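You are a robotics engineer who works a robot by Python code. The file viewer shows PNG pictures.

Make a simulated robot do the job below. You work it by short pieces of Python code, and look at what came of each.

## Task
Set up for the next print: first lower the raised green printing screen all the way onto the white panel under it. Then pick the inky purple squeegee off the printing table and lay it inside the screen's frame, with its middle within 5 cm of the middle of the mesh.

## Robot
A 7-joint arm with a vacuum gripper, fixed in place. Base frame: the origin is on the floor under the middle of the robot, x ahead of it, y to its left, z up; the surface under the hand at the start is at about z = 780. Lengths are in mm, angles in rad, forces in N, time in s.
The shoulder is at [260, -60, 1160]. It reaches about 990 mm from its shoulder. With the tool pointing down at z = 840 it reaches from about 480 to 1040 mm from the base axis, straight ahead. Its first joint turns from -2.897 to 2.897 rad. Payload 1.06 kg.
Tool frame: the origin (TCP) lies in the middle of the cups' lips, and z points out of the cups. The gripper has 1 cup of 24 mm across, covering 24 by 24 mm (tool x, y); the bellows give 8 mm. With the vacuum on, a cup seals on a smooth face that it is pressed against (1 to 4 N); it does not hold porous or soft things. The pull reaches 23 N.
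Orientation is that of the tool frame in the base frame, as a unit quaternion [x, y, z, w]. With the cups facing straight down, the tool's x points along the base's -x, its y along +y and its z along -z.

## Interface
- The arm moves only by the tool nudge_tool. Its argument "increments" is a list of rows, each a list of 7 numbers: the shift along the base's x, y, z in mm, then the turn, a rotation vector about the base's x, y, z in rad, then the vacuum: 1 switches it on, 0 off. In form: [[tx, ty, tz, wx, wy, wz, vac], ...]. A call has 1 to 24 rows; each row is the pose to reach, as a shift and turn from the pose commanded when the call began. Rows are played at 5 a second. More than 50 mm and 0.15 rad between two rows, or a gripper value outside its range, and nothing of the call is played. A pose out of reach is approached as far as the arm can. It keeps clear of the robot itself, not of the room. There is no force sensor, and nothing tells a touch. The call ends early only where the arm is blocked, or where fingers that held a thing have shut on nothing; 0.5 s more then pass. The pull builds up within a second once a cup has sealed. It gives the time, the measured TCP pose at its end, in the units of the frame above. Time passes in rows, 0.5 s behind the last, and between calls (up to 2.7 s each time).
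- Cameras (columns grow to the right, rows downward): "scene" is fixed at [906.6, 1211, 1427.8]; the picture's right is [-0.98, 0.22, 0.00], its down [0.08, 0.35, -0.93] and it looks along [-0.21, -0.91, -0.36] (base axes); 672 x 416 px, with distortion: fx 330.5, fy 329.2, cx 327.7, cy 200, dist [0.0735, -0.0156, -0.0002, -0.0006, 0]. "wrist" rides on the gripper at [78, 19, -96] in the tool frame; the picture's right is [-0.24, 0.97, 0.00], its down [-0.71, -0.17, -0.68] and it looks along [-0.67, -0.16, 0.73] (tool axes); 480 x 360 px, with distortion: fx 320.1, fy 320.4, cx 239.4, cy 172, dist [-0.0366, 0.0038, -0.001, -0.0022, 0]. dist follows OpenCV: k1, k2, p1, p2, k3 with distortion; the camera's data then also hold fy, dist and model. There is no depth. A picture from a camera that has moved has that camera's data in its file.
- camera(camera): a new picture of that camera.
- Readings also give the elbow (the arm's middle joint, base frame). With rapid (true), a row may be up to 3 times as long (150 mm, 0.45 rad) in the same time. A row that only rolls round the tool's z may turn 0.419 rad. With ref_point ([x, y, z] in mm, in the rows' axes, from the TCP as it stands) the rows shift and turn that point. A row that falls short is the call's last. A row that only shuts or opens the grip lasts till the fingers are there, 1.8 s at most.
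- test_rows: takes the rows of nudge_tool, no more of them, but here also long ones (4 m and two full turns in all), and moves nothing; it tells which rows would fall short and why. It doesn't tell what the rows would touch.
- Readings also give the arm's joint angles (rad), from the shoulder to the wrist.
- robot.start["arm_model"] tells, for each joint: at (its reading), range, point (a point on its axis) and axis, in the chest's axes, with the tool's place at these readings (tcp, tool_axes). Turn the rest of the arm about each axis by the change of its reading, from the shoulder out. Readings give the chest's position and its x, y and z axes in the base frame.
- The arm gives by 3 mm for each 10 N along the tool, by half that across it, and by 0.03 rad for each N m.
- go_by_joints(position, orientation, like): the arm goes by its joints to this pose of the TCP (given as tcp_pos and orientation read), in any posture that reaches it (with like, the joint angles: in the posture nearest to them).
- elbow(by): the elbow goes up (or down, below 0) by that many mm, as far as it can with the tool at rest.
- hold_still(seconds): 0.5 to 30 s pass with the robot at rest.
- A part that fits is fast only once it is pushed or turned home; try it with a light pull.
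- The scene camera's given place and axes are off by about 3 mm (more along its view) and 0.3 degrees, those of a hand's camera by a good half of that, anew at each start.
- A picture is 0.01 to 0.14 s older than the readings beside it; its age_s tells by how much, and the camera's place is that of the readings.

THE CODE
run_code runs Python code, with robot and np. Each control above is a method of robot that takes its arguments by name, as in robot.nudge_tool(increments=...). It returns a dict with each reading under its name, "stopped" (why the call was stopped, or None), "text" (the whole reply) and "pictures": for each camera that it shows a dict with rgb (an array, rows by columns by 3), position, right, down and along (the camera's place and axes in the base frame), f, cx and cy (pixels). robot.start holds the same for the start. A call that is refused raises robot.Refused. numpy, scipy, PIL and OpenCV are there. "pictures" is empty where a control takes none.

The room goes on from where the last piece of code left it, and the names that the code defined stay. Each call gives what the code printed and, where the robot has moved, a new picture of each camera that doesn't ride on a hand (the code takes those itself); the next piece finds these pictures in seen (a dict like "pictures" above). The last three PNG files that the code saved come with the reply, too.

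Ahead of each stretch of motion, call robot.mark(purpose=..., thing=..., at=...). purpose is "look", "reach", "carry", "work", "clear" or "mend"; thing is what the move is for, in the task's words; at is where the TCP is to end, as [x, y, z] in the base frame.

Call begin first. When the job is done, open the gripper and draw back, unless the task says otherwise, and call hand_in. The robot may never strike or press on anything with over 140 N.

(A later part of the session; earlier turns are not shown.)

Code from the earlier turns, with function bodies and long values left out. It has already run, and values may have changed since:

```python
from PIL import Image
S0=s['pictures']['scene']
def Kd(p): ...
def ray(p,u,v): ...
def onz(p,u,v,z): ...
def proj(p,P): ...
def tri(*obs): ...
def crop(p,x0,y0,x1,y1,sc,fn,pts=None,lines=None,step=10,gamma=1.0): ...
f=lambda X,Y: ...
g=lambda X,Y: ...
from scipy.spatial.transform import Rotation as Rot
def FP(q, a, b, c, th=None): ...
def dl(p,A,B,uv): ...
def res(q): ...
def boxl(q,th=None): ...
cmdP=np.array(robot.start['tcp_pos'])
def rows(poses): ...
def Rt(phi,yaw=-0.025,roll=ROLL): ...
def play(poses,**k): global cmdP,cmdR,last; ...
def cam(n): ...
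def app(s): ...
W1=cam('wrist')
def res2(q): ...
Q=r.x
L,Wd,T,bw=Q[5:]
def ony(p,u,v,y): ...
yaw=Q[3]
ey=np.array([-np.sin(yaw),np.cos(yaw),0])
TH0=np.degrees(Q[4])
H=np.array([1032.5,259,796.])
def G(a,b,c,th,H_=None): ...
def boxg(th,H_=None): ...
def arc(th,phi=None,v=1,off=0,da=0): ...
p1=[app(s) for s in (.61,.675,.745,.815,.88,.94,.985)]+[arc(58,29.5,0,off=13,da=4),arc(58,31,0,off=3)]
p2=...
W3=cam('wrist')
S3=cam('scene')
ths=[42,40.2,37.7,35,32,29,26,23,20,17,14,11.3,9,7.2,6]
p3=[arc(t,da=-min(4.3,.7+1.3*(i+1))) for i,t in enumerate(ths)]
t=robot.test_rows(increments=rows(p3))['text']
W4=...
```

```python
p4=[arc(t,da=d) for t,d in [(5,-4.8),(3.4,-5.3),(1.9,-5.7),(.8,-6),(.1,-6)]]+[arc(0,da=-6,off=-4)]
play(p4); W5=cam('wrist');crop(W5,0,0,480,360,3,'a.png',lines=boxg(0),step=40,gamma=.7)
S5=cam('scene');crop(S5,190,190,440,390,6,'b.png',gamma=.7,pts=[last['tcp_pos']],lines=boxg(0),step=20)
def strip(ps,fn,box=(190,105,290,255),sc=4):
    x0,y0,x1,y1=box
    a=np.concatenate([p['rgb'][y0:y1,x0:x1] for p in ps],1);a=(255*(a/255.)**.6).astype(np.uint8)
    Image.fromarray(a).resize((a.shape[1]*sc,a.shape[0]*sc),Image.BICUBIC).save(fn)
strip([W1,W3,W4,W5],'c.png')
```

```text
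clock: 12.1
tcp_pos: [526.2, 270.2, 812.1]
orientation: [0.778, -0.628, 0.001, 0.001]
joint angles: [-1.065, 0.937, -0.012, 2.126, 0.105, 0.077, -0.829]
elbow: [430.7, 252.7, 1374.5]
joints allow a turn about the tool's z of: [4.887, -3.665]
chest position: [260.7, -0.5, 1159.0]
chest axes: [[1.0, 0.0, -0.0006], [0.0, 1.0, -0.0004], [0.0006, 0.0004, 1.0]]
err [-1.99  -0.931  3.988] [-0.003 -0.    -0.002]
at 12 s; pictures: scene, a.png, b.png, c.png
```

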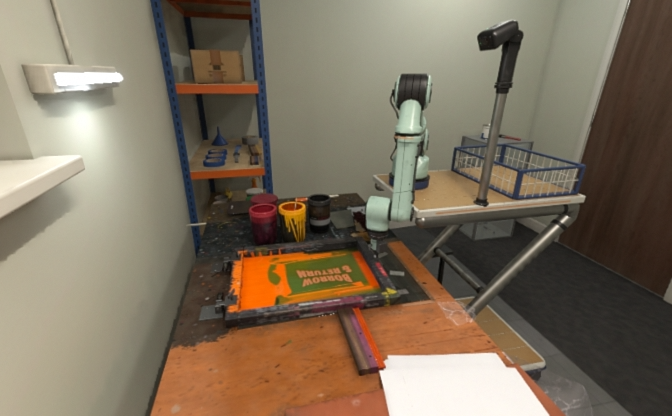

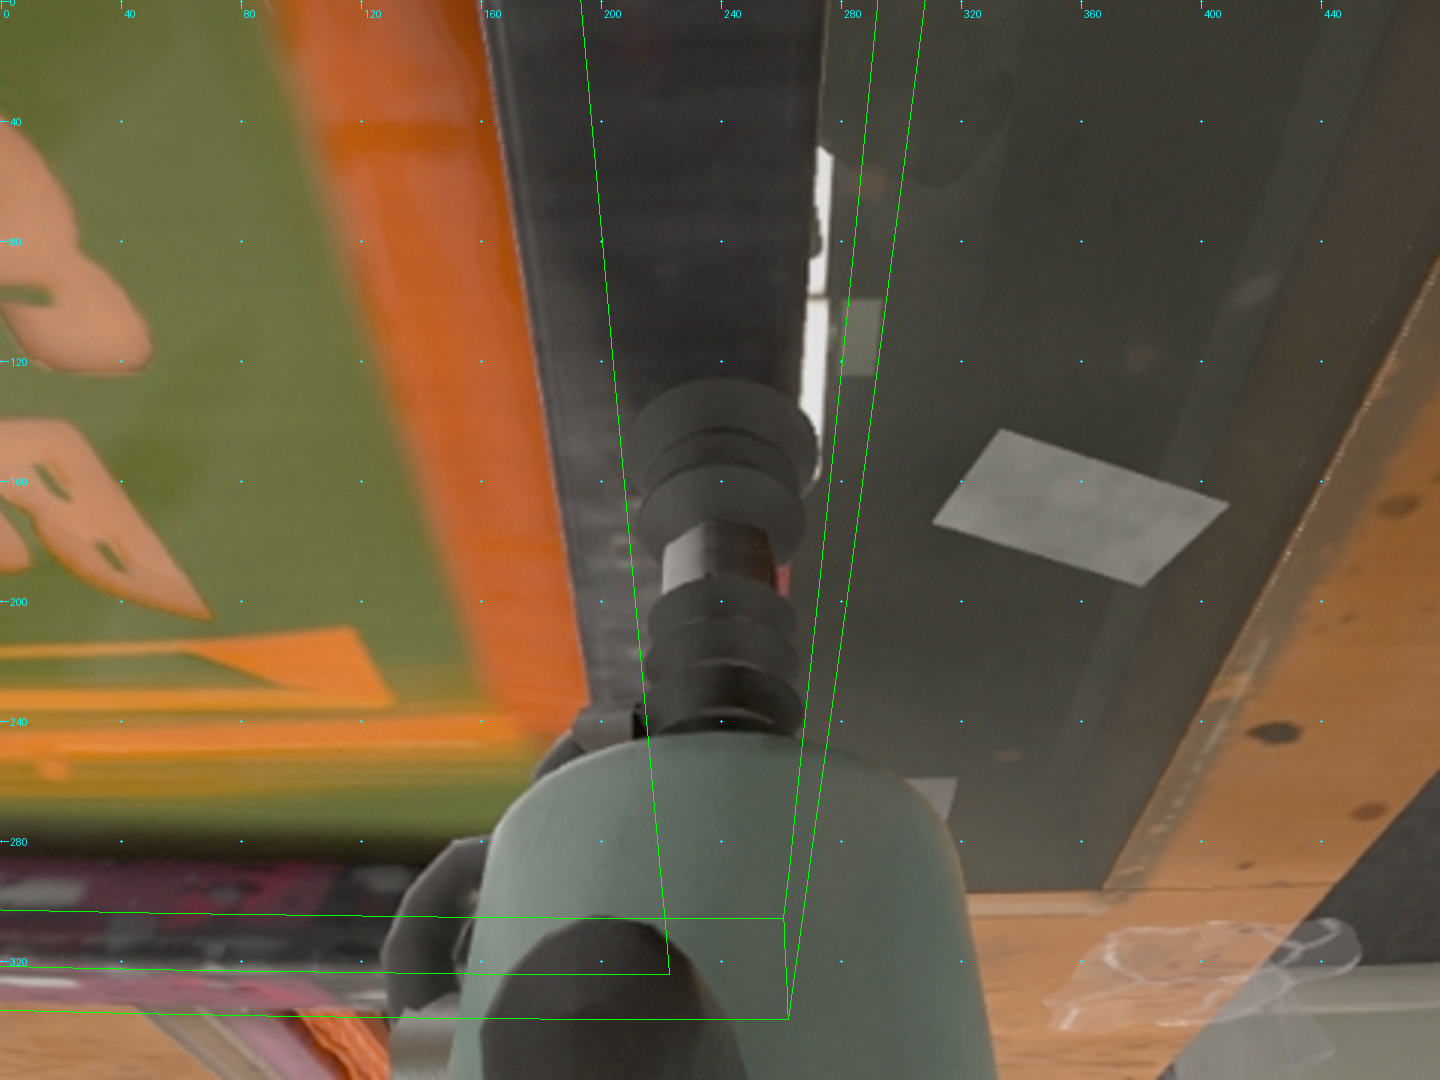

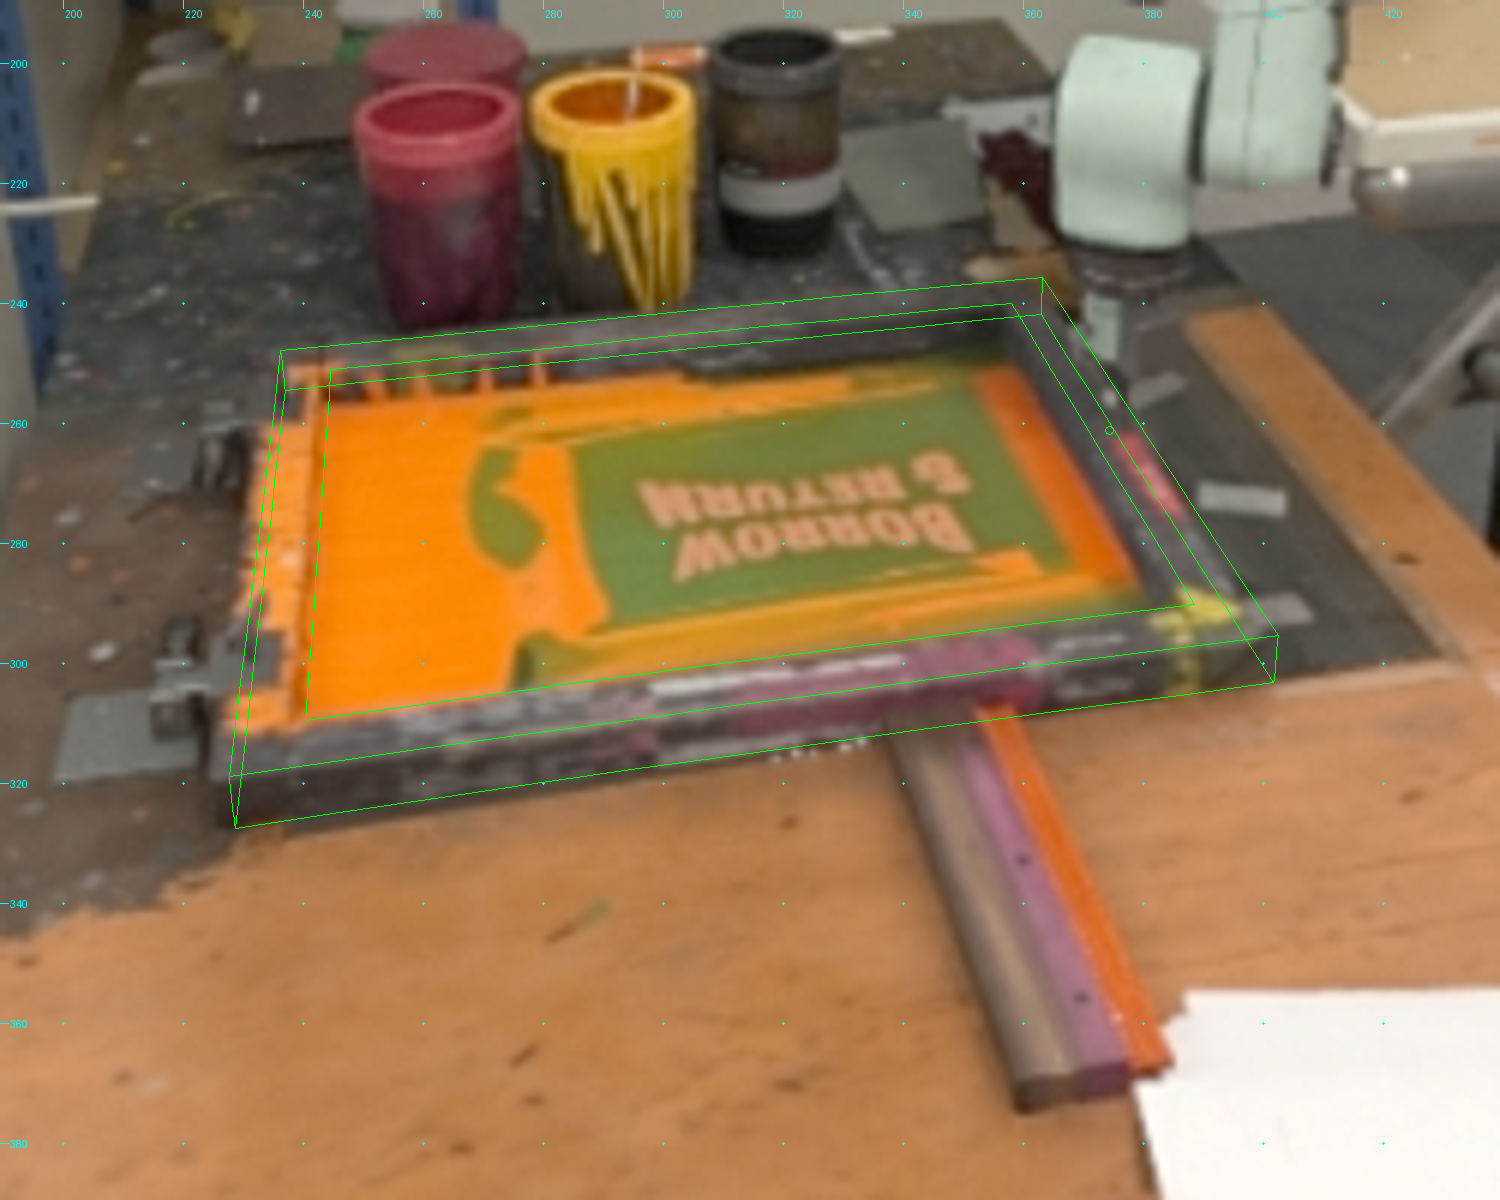

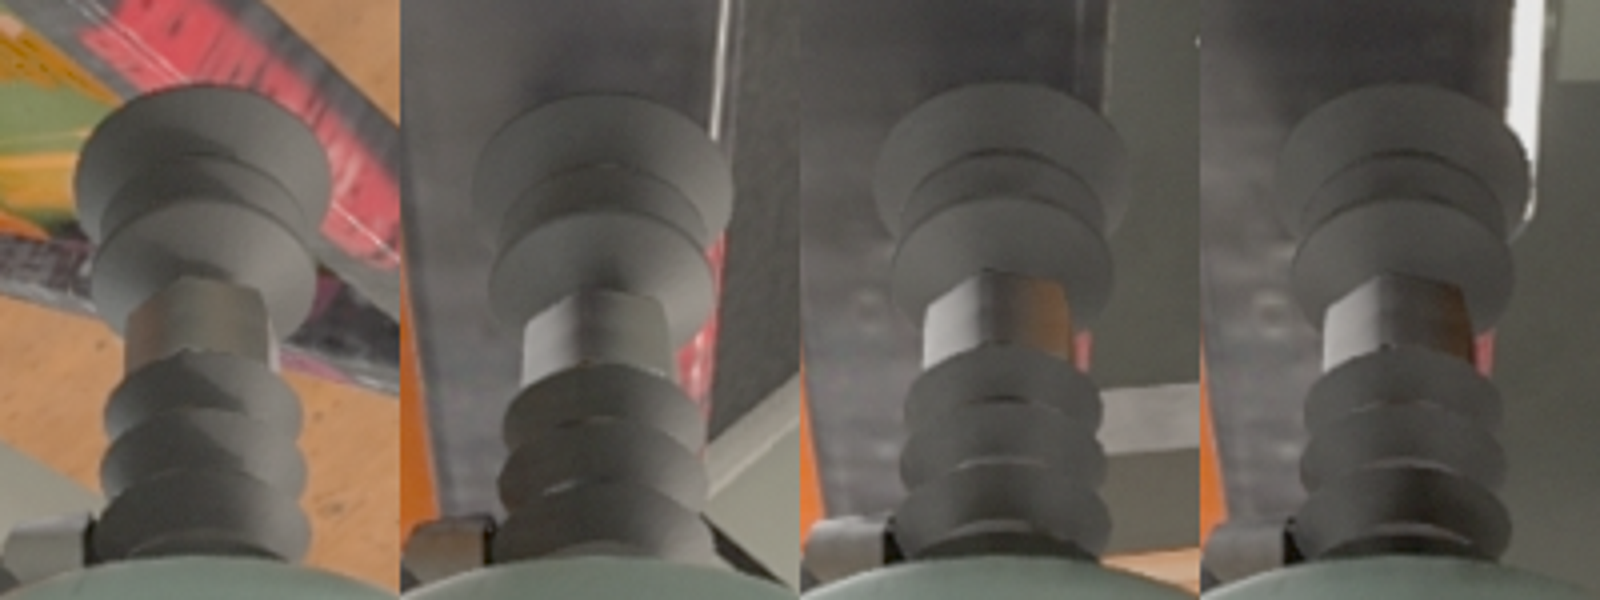

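```python
r=robot.camera(camera='wrist');print(r['text']);W5b=r['pictures']['wrist'];print(W5['position'],W5b['position'])
print(robot.test_rows(increments=rows([arc(0,da=-6,off=-4),arc(0,da=-6,off=-8),arc(0,da=-6,off=-14)]))['text'])
strip([W1,W4,W5,W5b],'c.png')
S5=cam('scene');crop(S5,340,150,460,320,8,'b.png',gamma=.7,step=20)
# tape corners seen from two heights
for a,b in [((916,259),(1001,429)),((1099,319),(1229,505)),((1037,399),(1142,586)),((867,348),(932,523))]:
    print(tri((W4,*g(*a)),(W5,*g(*b))))
print(tri((W5,*g(1104,887)),(S0,*f(1306,947))),onz(W5,*g(1104,887),781),onz(W4,*g(1031,707),781))
```

```text
taken
[523.3 188.8 906.5] [523.3 188.8 906.4]
every row is in reach
(array([476.993, 292.56 , 775.267]), [np.float64(0.3), np.float64(0.3)])
(array([430.554, 311.57 , 775.174]), [np.float64(0.3), np.float64(0.3)])
(array([440.902, 333.934, 774.961]), [np.float64(0.2), np.float64(0.2)])
(array([486.366, 314.095, 776.093]), [np.float64(0.4), np.float64(0.4)])
(array([416.396, 460.616, 779.556]), [np.float64(1.5), np.float64(1.5)]) [419.598 455.542 781.   ] [418.155 460.179 781.   ]
at 12 s; pictures: scene, c.png, b.png
```

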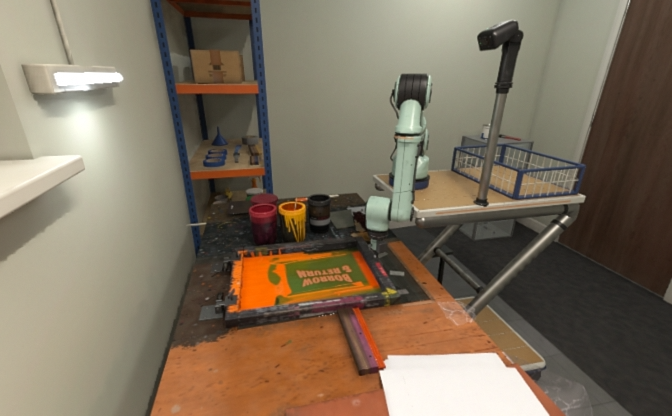

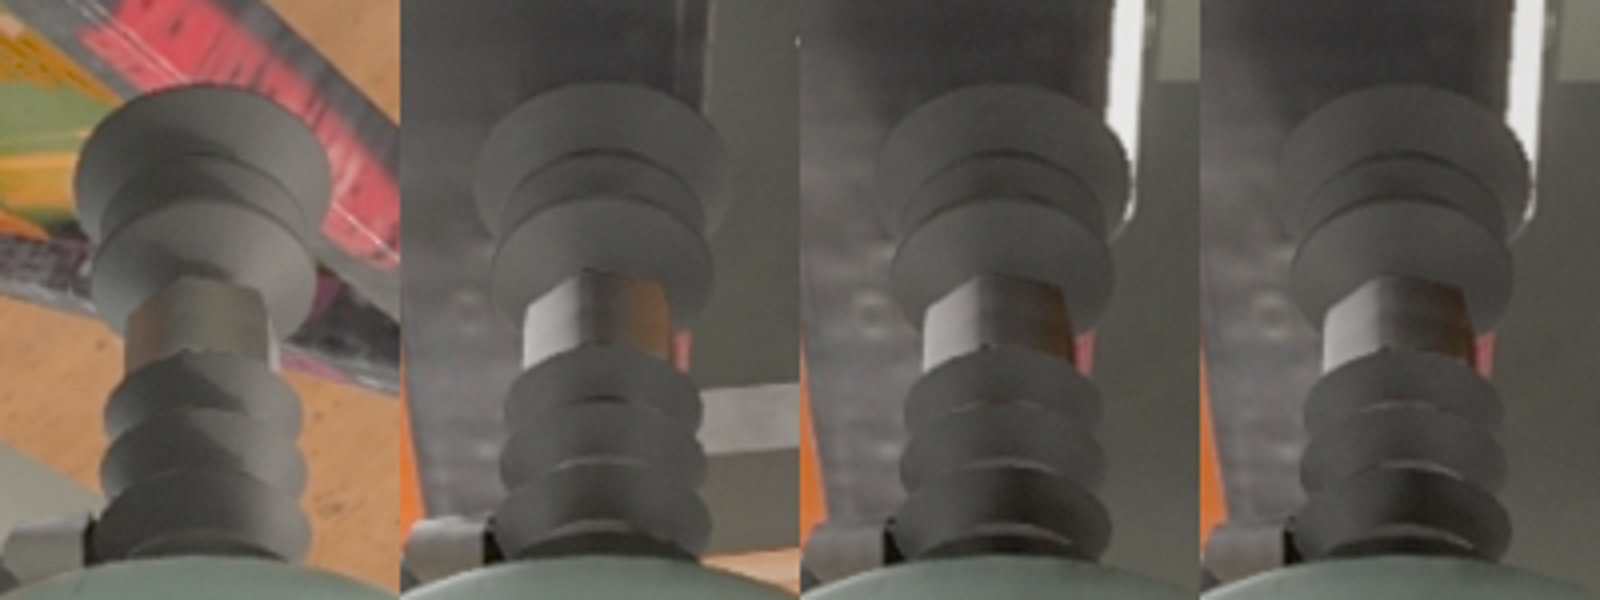

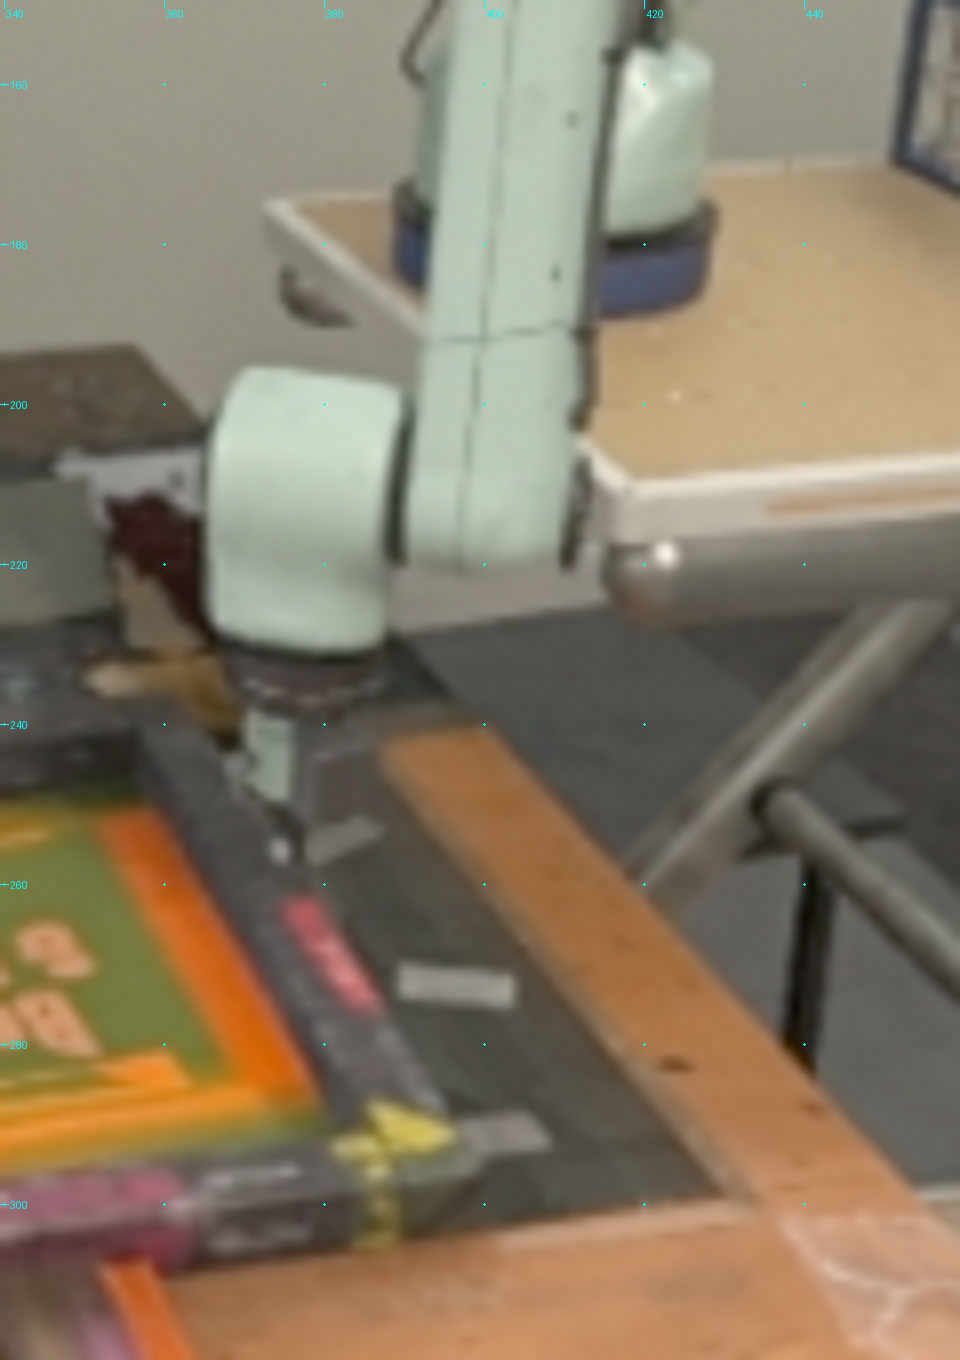

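```python
def avg(n,k=4):
    ps=[cam(n) for i in range(k)];p=dict(ps[-1]);p['rgb']=np.mean([q['rgb'] for q in ps],0).astype(np.uint8);return p
S5=avg('scene')
P0=cmdP.copy();Rd=Rt(0)
pa=[(P0,Rd,0),(P0+[0,0,5],Rd,0),(P0+[0,0,14],Rd,0),(P0+[4,5,36],Rd,0)]
HV=np.array([689,566,852.])
pb=[(np.array(p,float),Rd,0) for p in [(545,298,868),(564,333,882),(586,373,888),(608,414,889),(630,455,886),(651,494,879),(669,528,870),(683,554,860)]]+[(HV,Rd,0)]
t=robot.test_rows(increments=rows(pa+pb))['text'];print(t)
if 'every row' in t:
    robot.mark(purpose='clear',thing='green printing screen',at=pa[-1][0].tolist())
    play(pa);W6=cam('wrist');S6=avg('scene')
    d=np.abs(S6['rgb'][280:312,330:402].astype(float)-S5['rgb'][280:312,330:402]).mean();print('frame change',d)
    if d<8:
        robot.mark(purpose='reach',thing='inky purple squeegee',at=[689,570,800])
        play(pb)
    W7=avg('wrist');crop(W7,0,0,480,360,3,'a.png',step=40,gamma=.7)
    S7=avg('scene');crop(S7,190,190,440,390,6,'b.png',gamma=.7,pts=[last['tcp_pos']],step=20)
    crop(W6,0,0,480,360,3,'c.png',step=40,gamma=.7)
```

```text
every row is in reach
clock: 14.2
tcp_pos: [530.5, 275.3, 844.5]
orientation: [0.778, -0.628, 0.001, 0.001]
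joint angles: [-1.068, 0.857, -0.019, 2.143, 0.096, 0.141, -0.82]
elbow: [422.6, 232.1, 1401.7]
joints allow a turn about the tool's z of: [4.887, -3.665]
chest position: [261.2, -0.2, 1158.8]
chest axes: [[1.0, 0.0, -0.001], [0.0, 1.0, -0.0006], [0.001, 0.0006, 1.0]]
err [-1.69  -0.831  0.388] [-0.003 -0.    -0.002]
frame change 0.9256365740740741
clock: 16.3
tcp_pos: [687.3, 564.0, 852.5]
orientation: [0.778, -0.628, 0.001, 0.002]
joint angles: [-1.026, 1.372, 0.11, 0.733, -0.127, 1.042, -0.67]
elbow: [472.1, 294.9, 1202.1]
joints allow a turn about the tool's z of: [3.84, -2.618]
chest position: [261.3, 1.3, 1159.9]
chest axes: [[1.0, -0.0001, -0.0011], [0.0001, 1.0, -0.001], [0.0011, 0.001, 1.0]]
err [-1.7 -2.   0.5] [-0.004  0.001 -0.002]
at 16 s; pictures: scene, a.png, b.png, c.png
```

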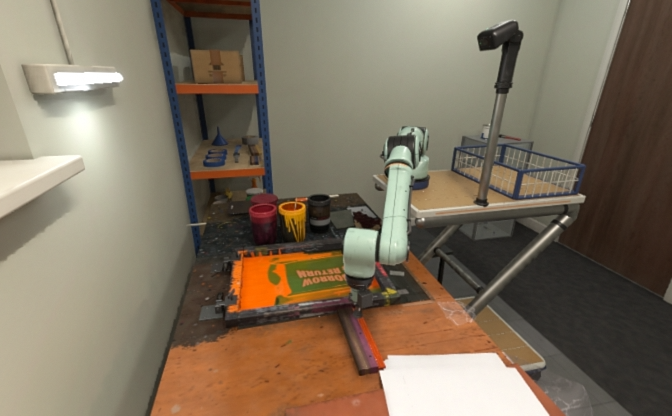

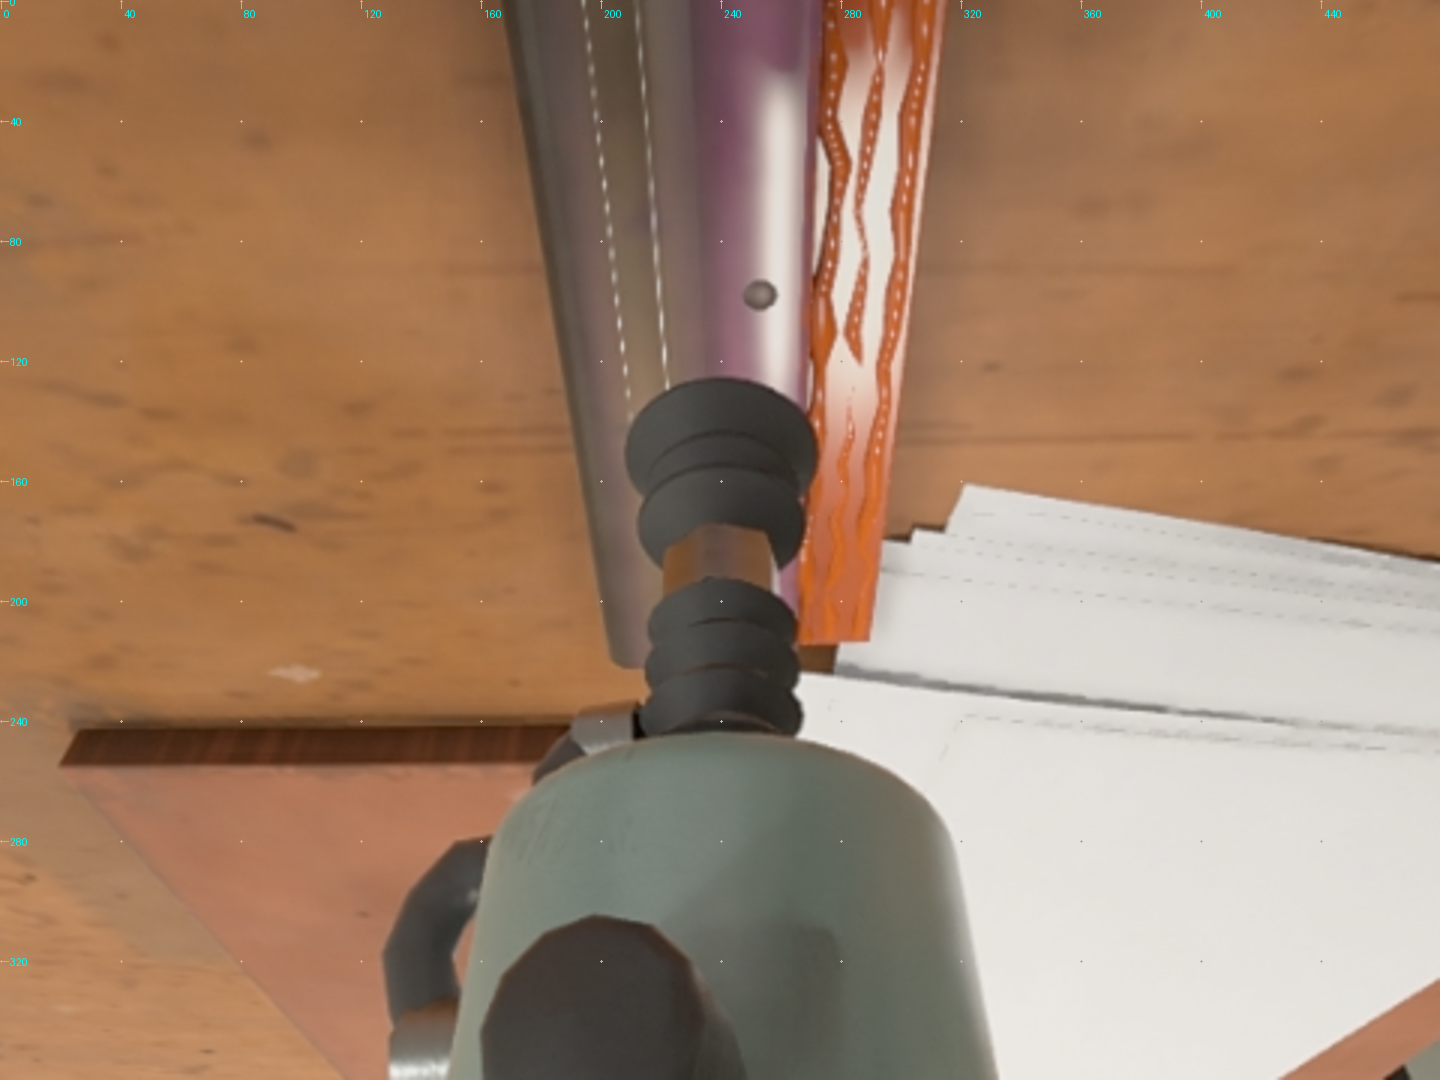

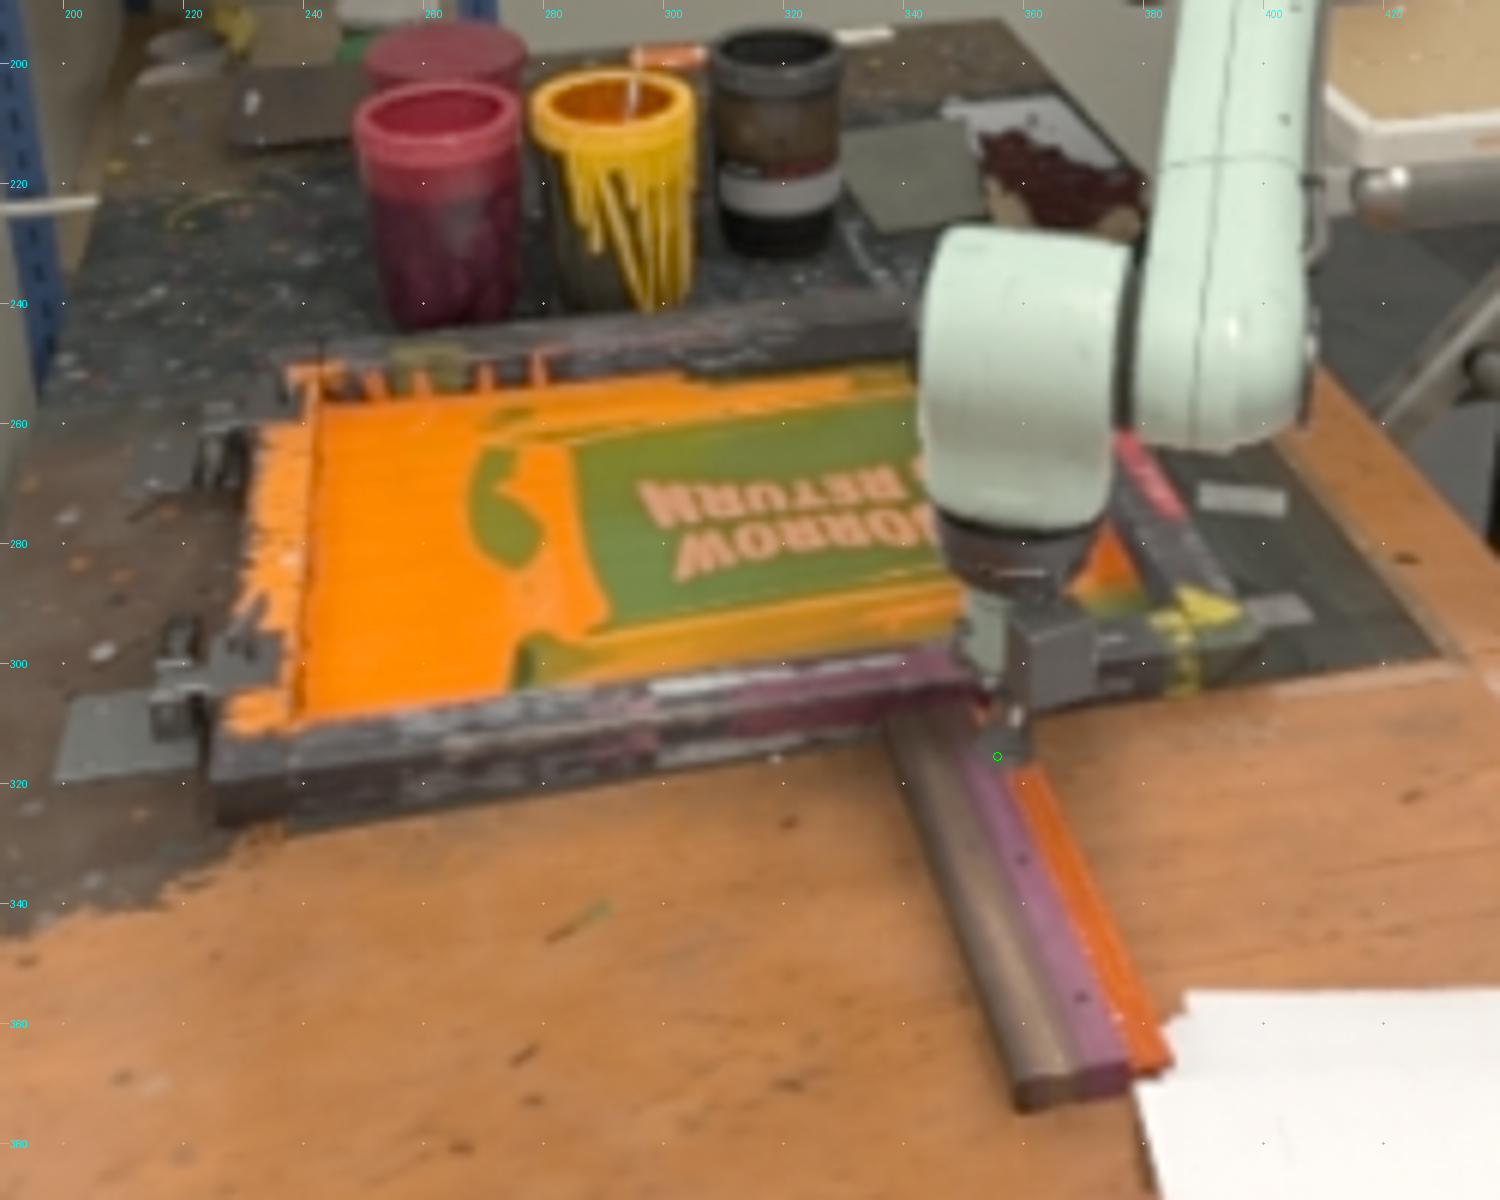

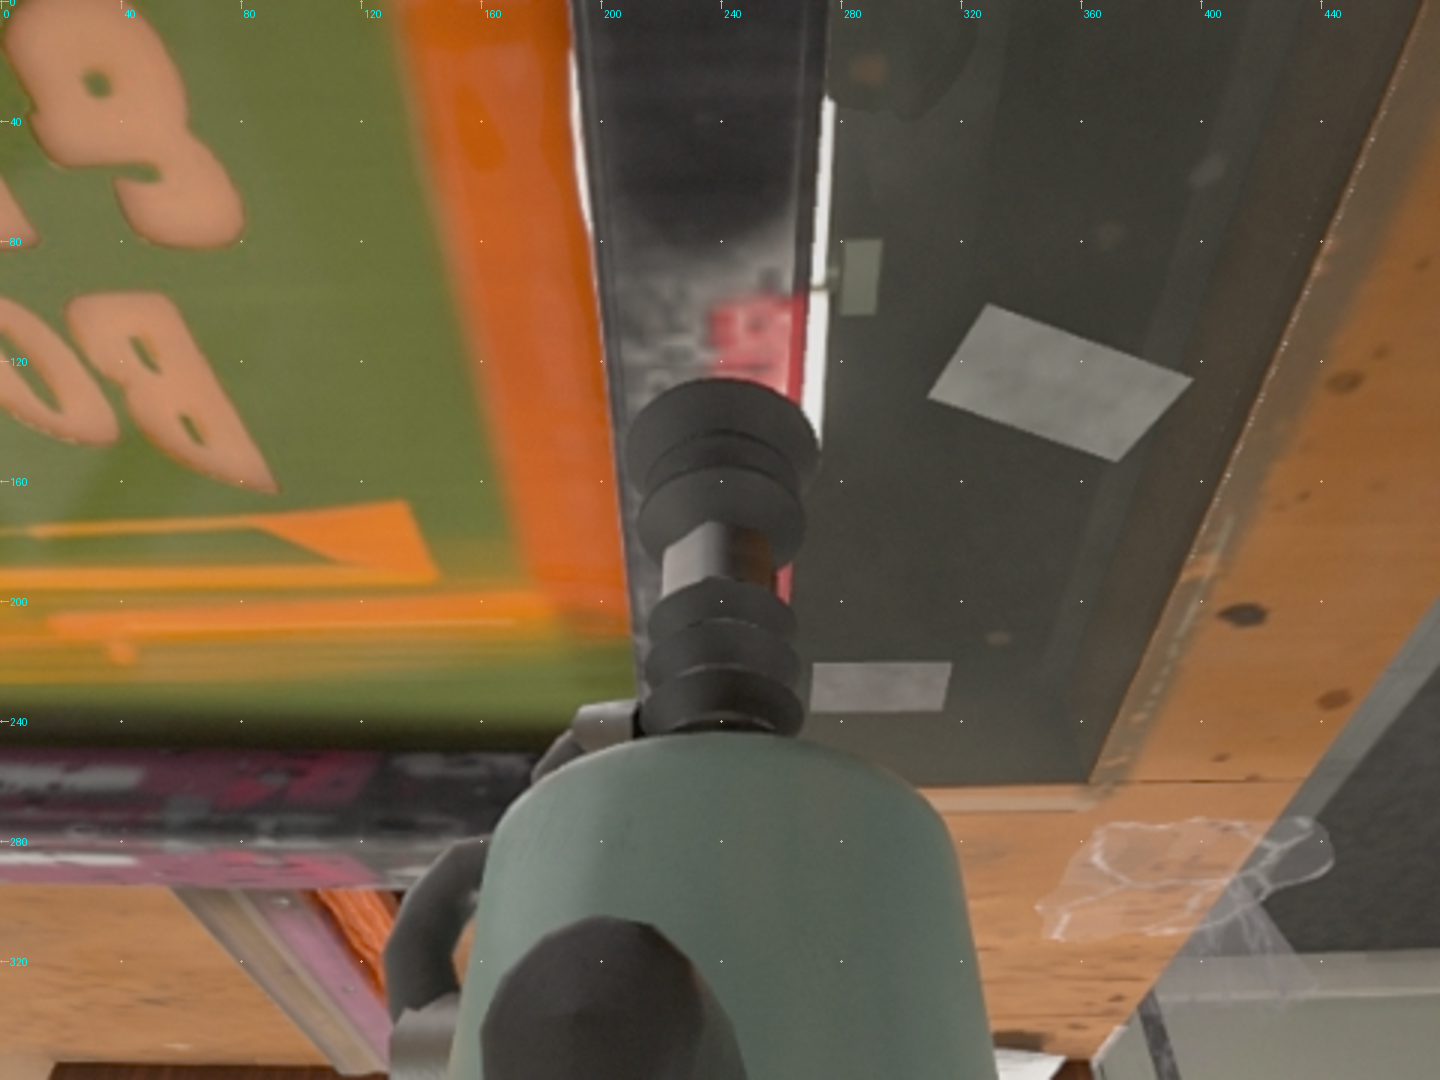

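```python
print('screw',tri((S0,359.7,332.8),(W1,313,90.7),(W7,*g(760,294))),tri((W6,*g(349,989)),(W7,*g(760,294))),tri((S0,359.7,332.8),(W7,*g(760,294))))
print('blade corner',tri((S0,385.3,367),(W7,*g(870,641))))
for X in (557,575,617,660,705,760,812,915): print(X,onz(W7,*g(X,294),800))
for X in (503,585,637,822,945): print(X,onz(W7,*g(X,2),800))
print(onz(W7,*g(630,668),800))
crop(W7,150,0,330,230,6,'a.png',step=20,gamma=.8)
crop(W6,40,280,150,360,12,'b.png',step=20,gamma=.9)
crop(S7,345,350,395,382,26,'c.png',step=10,gamma=.7)
```

```text
screw (array([677.214, 569.63 , 801.358]), [np.float64(0.3), np.float64(1.4), np.float64(1.6)]) (array([678.876, 569.538, 800.344]), [np.float64(0.2), np.float64(0.2)]) (array([677.849, 569.436, 801.162]), [np.float64(0.9), np.float64(0.9)])
blade corner (array([649.955, 673.467, 792.522]), [np.float64(0.6), np.float64(0.6)])
557 [713.891 568.9   800.   ]
575 [710.771 568.988 800.   ]
617 [703.494 569.19  800.   ]
660 [696.047 569.391 800.   ]
705 [688.253 569.596 800.   ]
760 [678.724 569.837 800.   ]
812 [669.705 570.058 800.   ]
915 [651.796 570.471 800.   ]
503 [714.975 522.253 800.   ]
585 [703.39 522.61 800.  ]
637 [696.049 522.819 800.   ]
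822 [669.92  523.457 800.   ]
945 [652.484 523.79  800.   ]
[710.69  672.862 800.   ]
at 16 s; pictures: a.png, b.png, c.png
```

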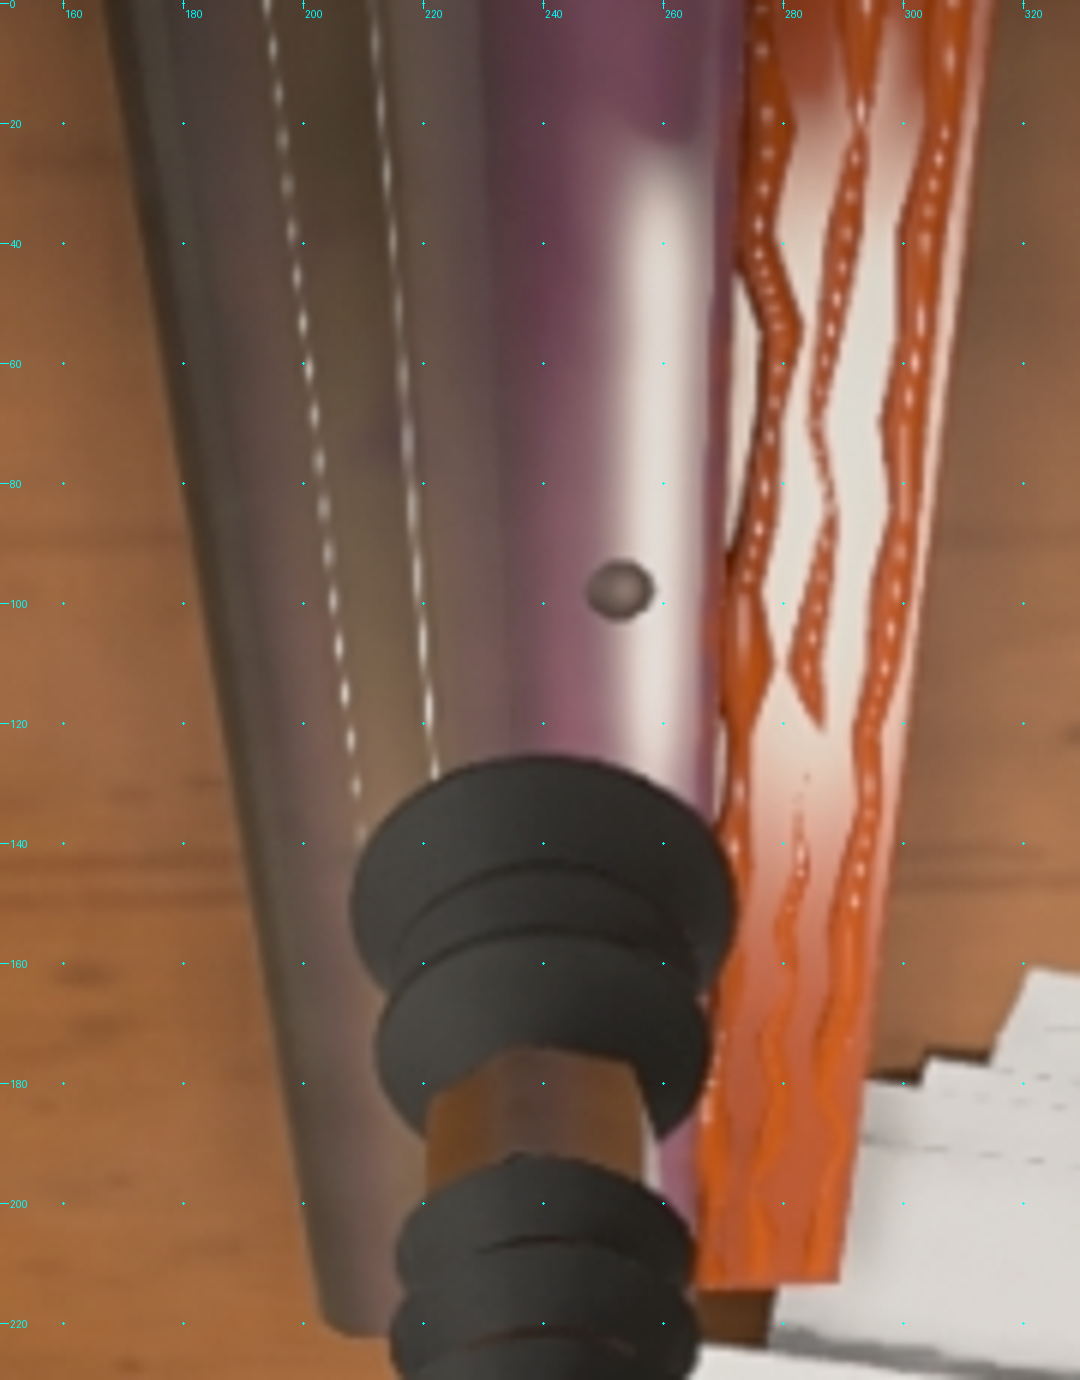

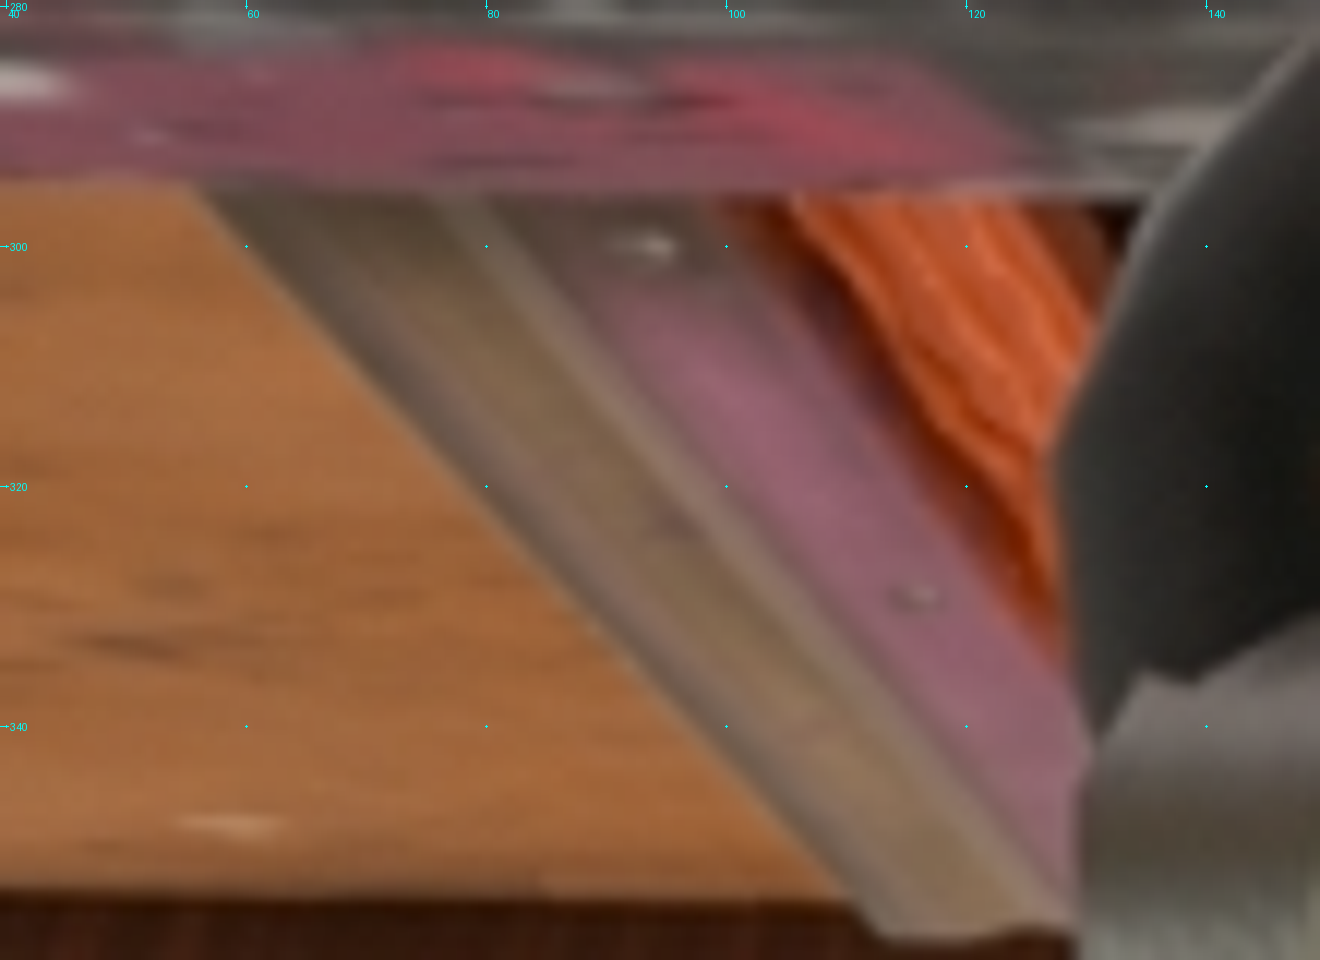

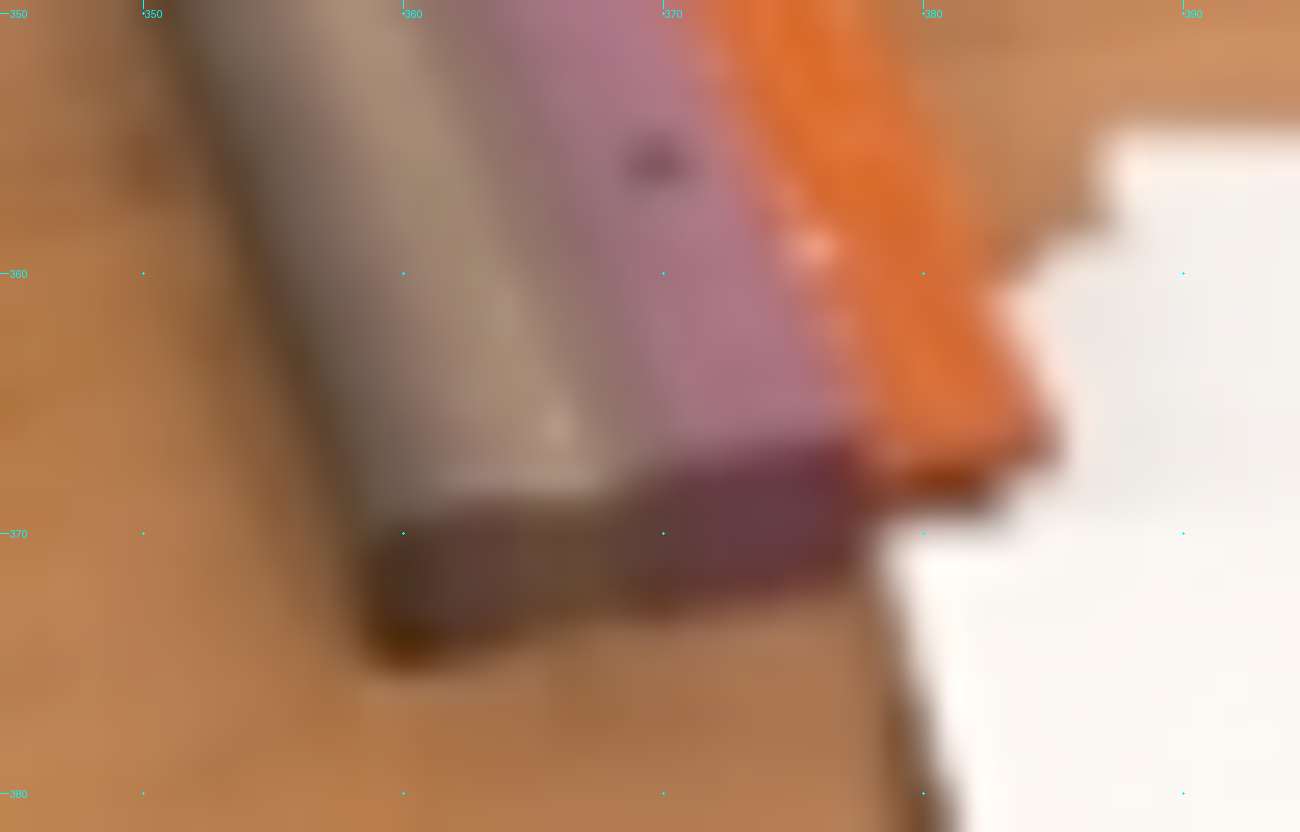

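```python
GP=np.array([684.4,571.7,795.5])
robot.mark(purpose='reach',thing='inky purple squeegee',at=GP.tolist())
play([(np.array([686.5,569.5,841.]),Rd,0),(GP+[.3,-.3,27],Rd,0),(GP+[0,0,12],Rd,0),(GP+[0,0,4],Rd,1),(GP,Rd,1)])
W8=cam('wrist');crop(W8,0,0,480,360,3,'a.png',step=40,gamma=.7);strip([W7,W8],'c.png',sc=5)
```

```text
clock: 17.5
tcp_pos: [683.2, 570.8, 798.8]
orientation: [0.778, -0.628, 0.0, 0.001]
joint angles: [-1.031, 1.513, 0.143, 0.579, -0.164, 1.056, -0.66]
elbow: [470.4, 298.0, 1144.7]
joints allow a turn about the tool's z of: [3.84, -2.618]
chest position: [260.3, 0.1, 1160.2]
chest axes: [[1.0, 0.0, -0.0006], [0.0, 1.0, -0.0002], [0.0006, 0.0002, 1.0]]
err [-1.2 -0.9  3.3] [-0.002  0.001 -0.002]
at 18 s; pictures: scene, a.png, c.png
```

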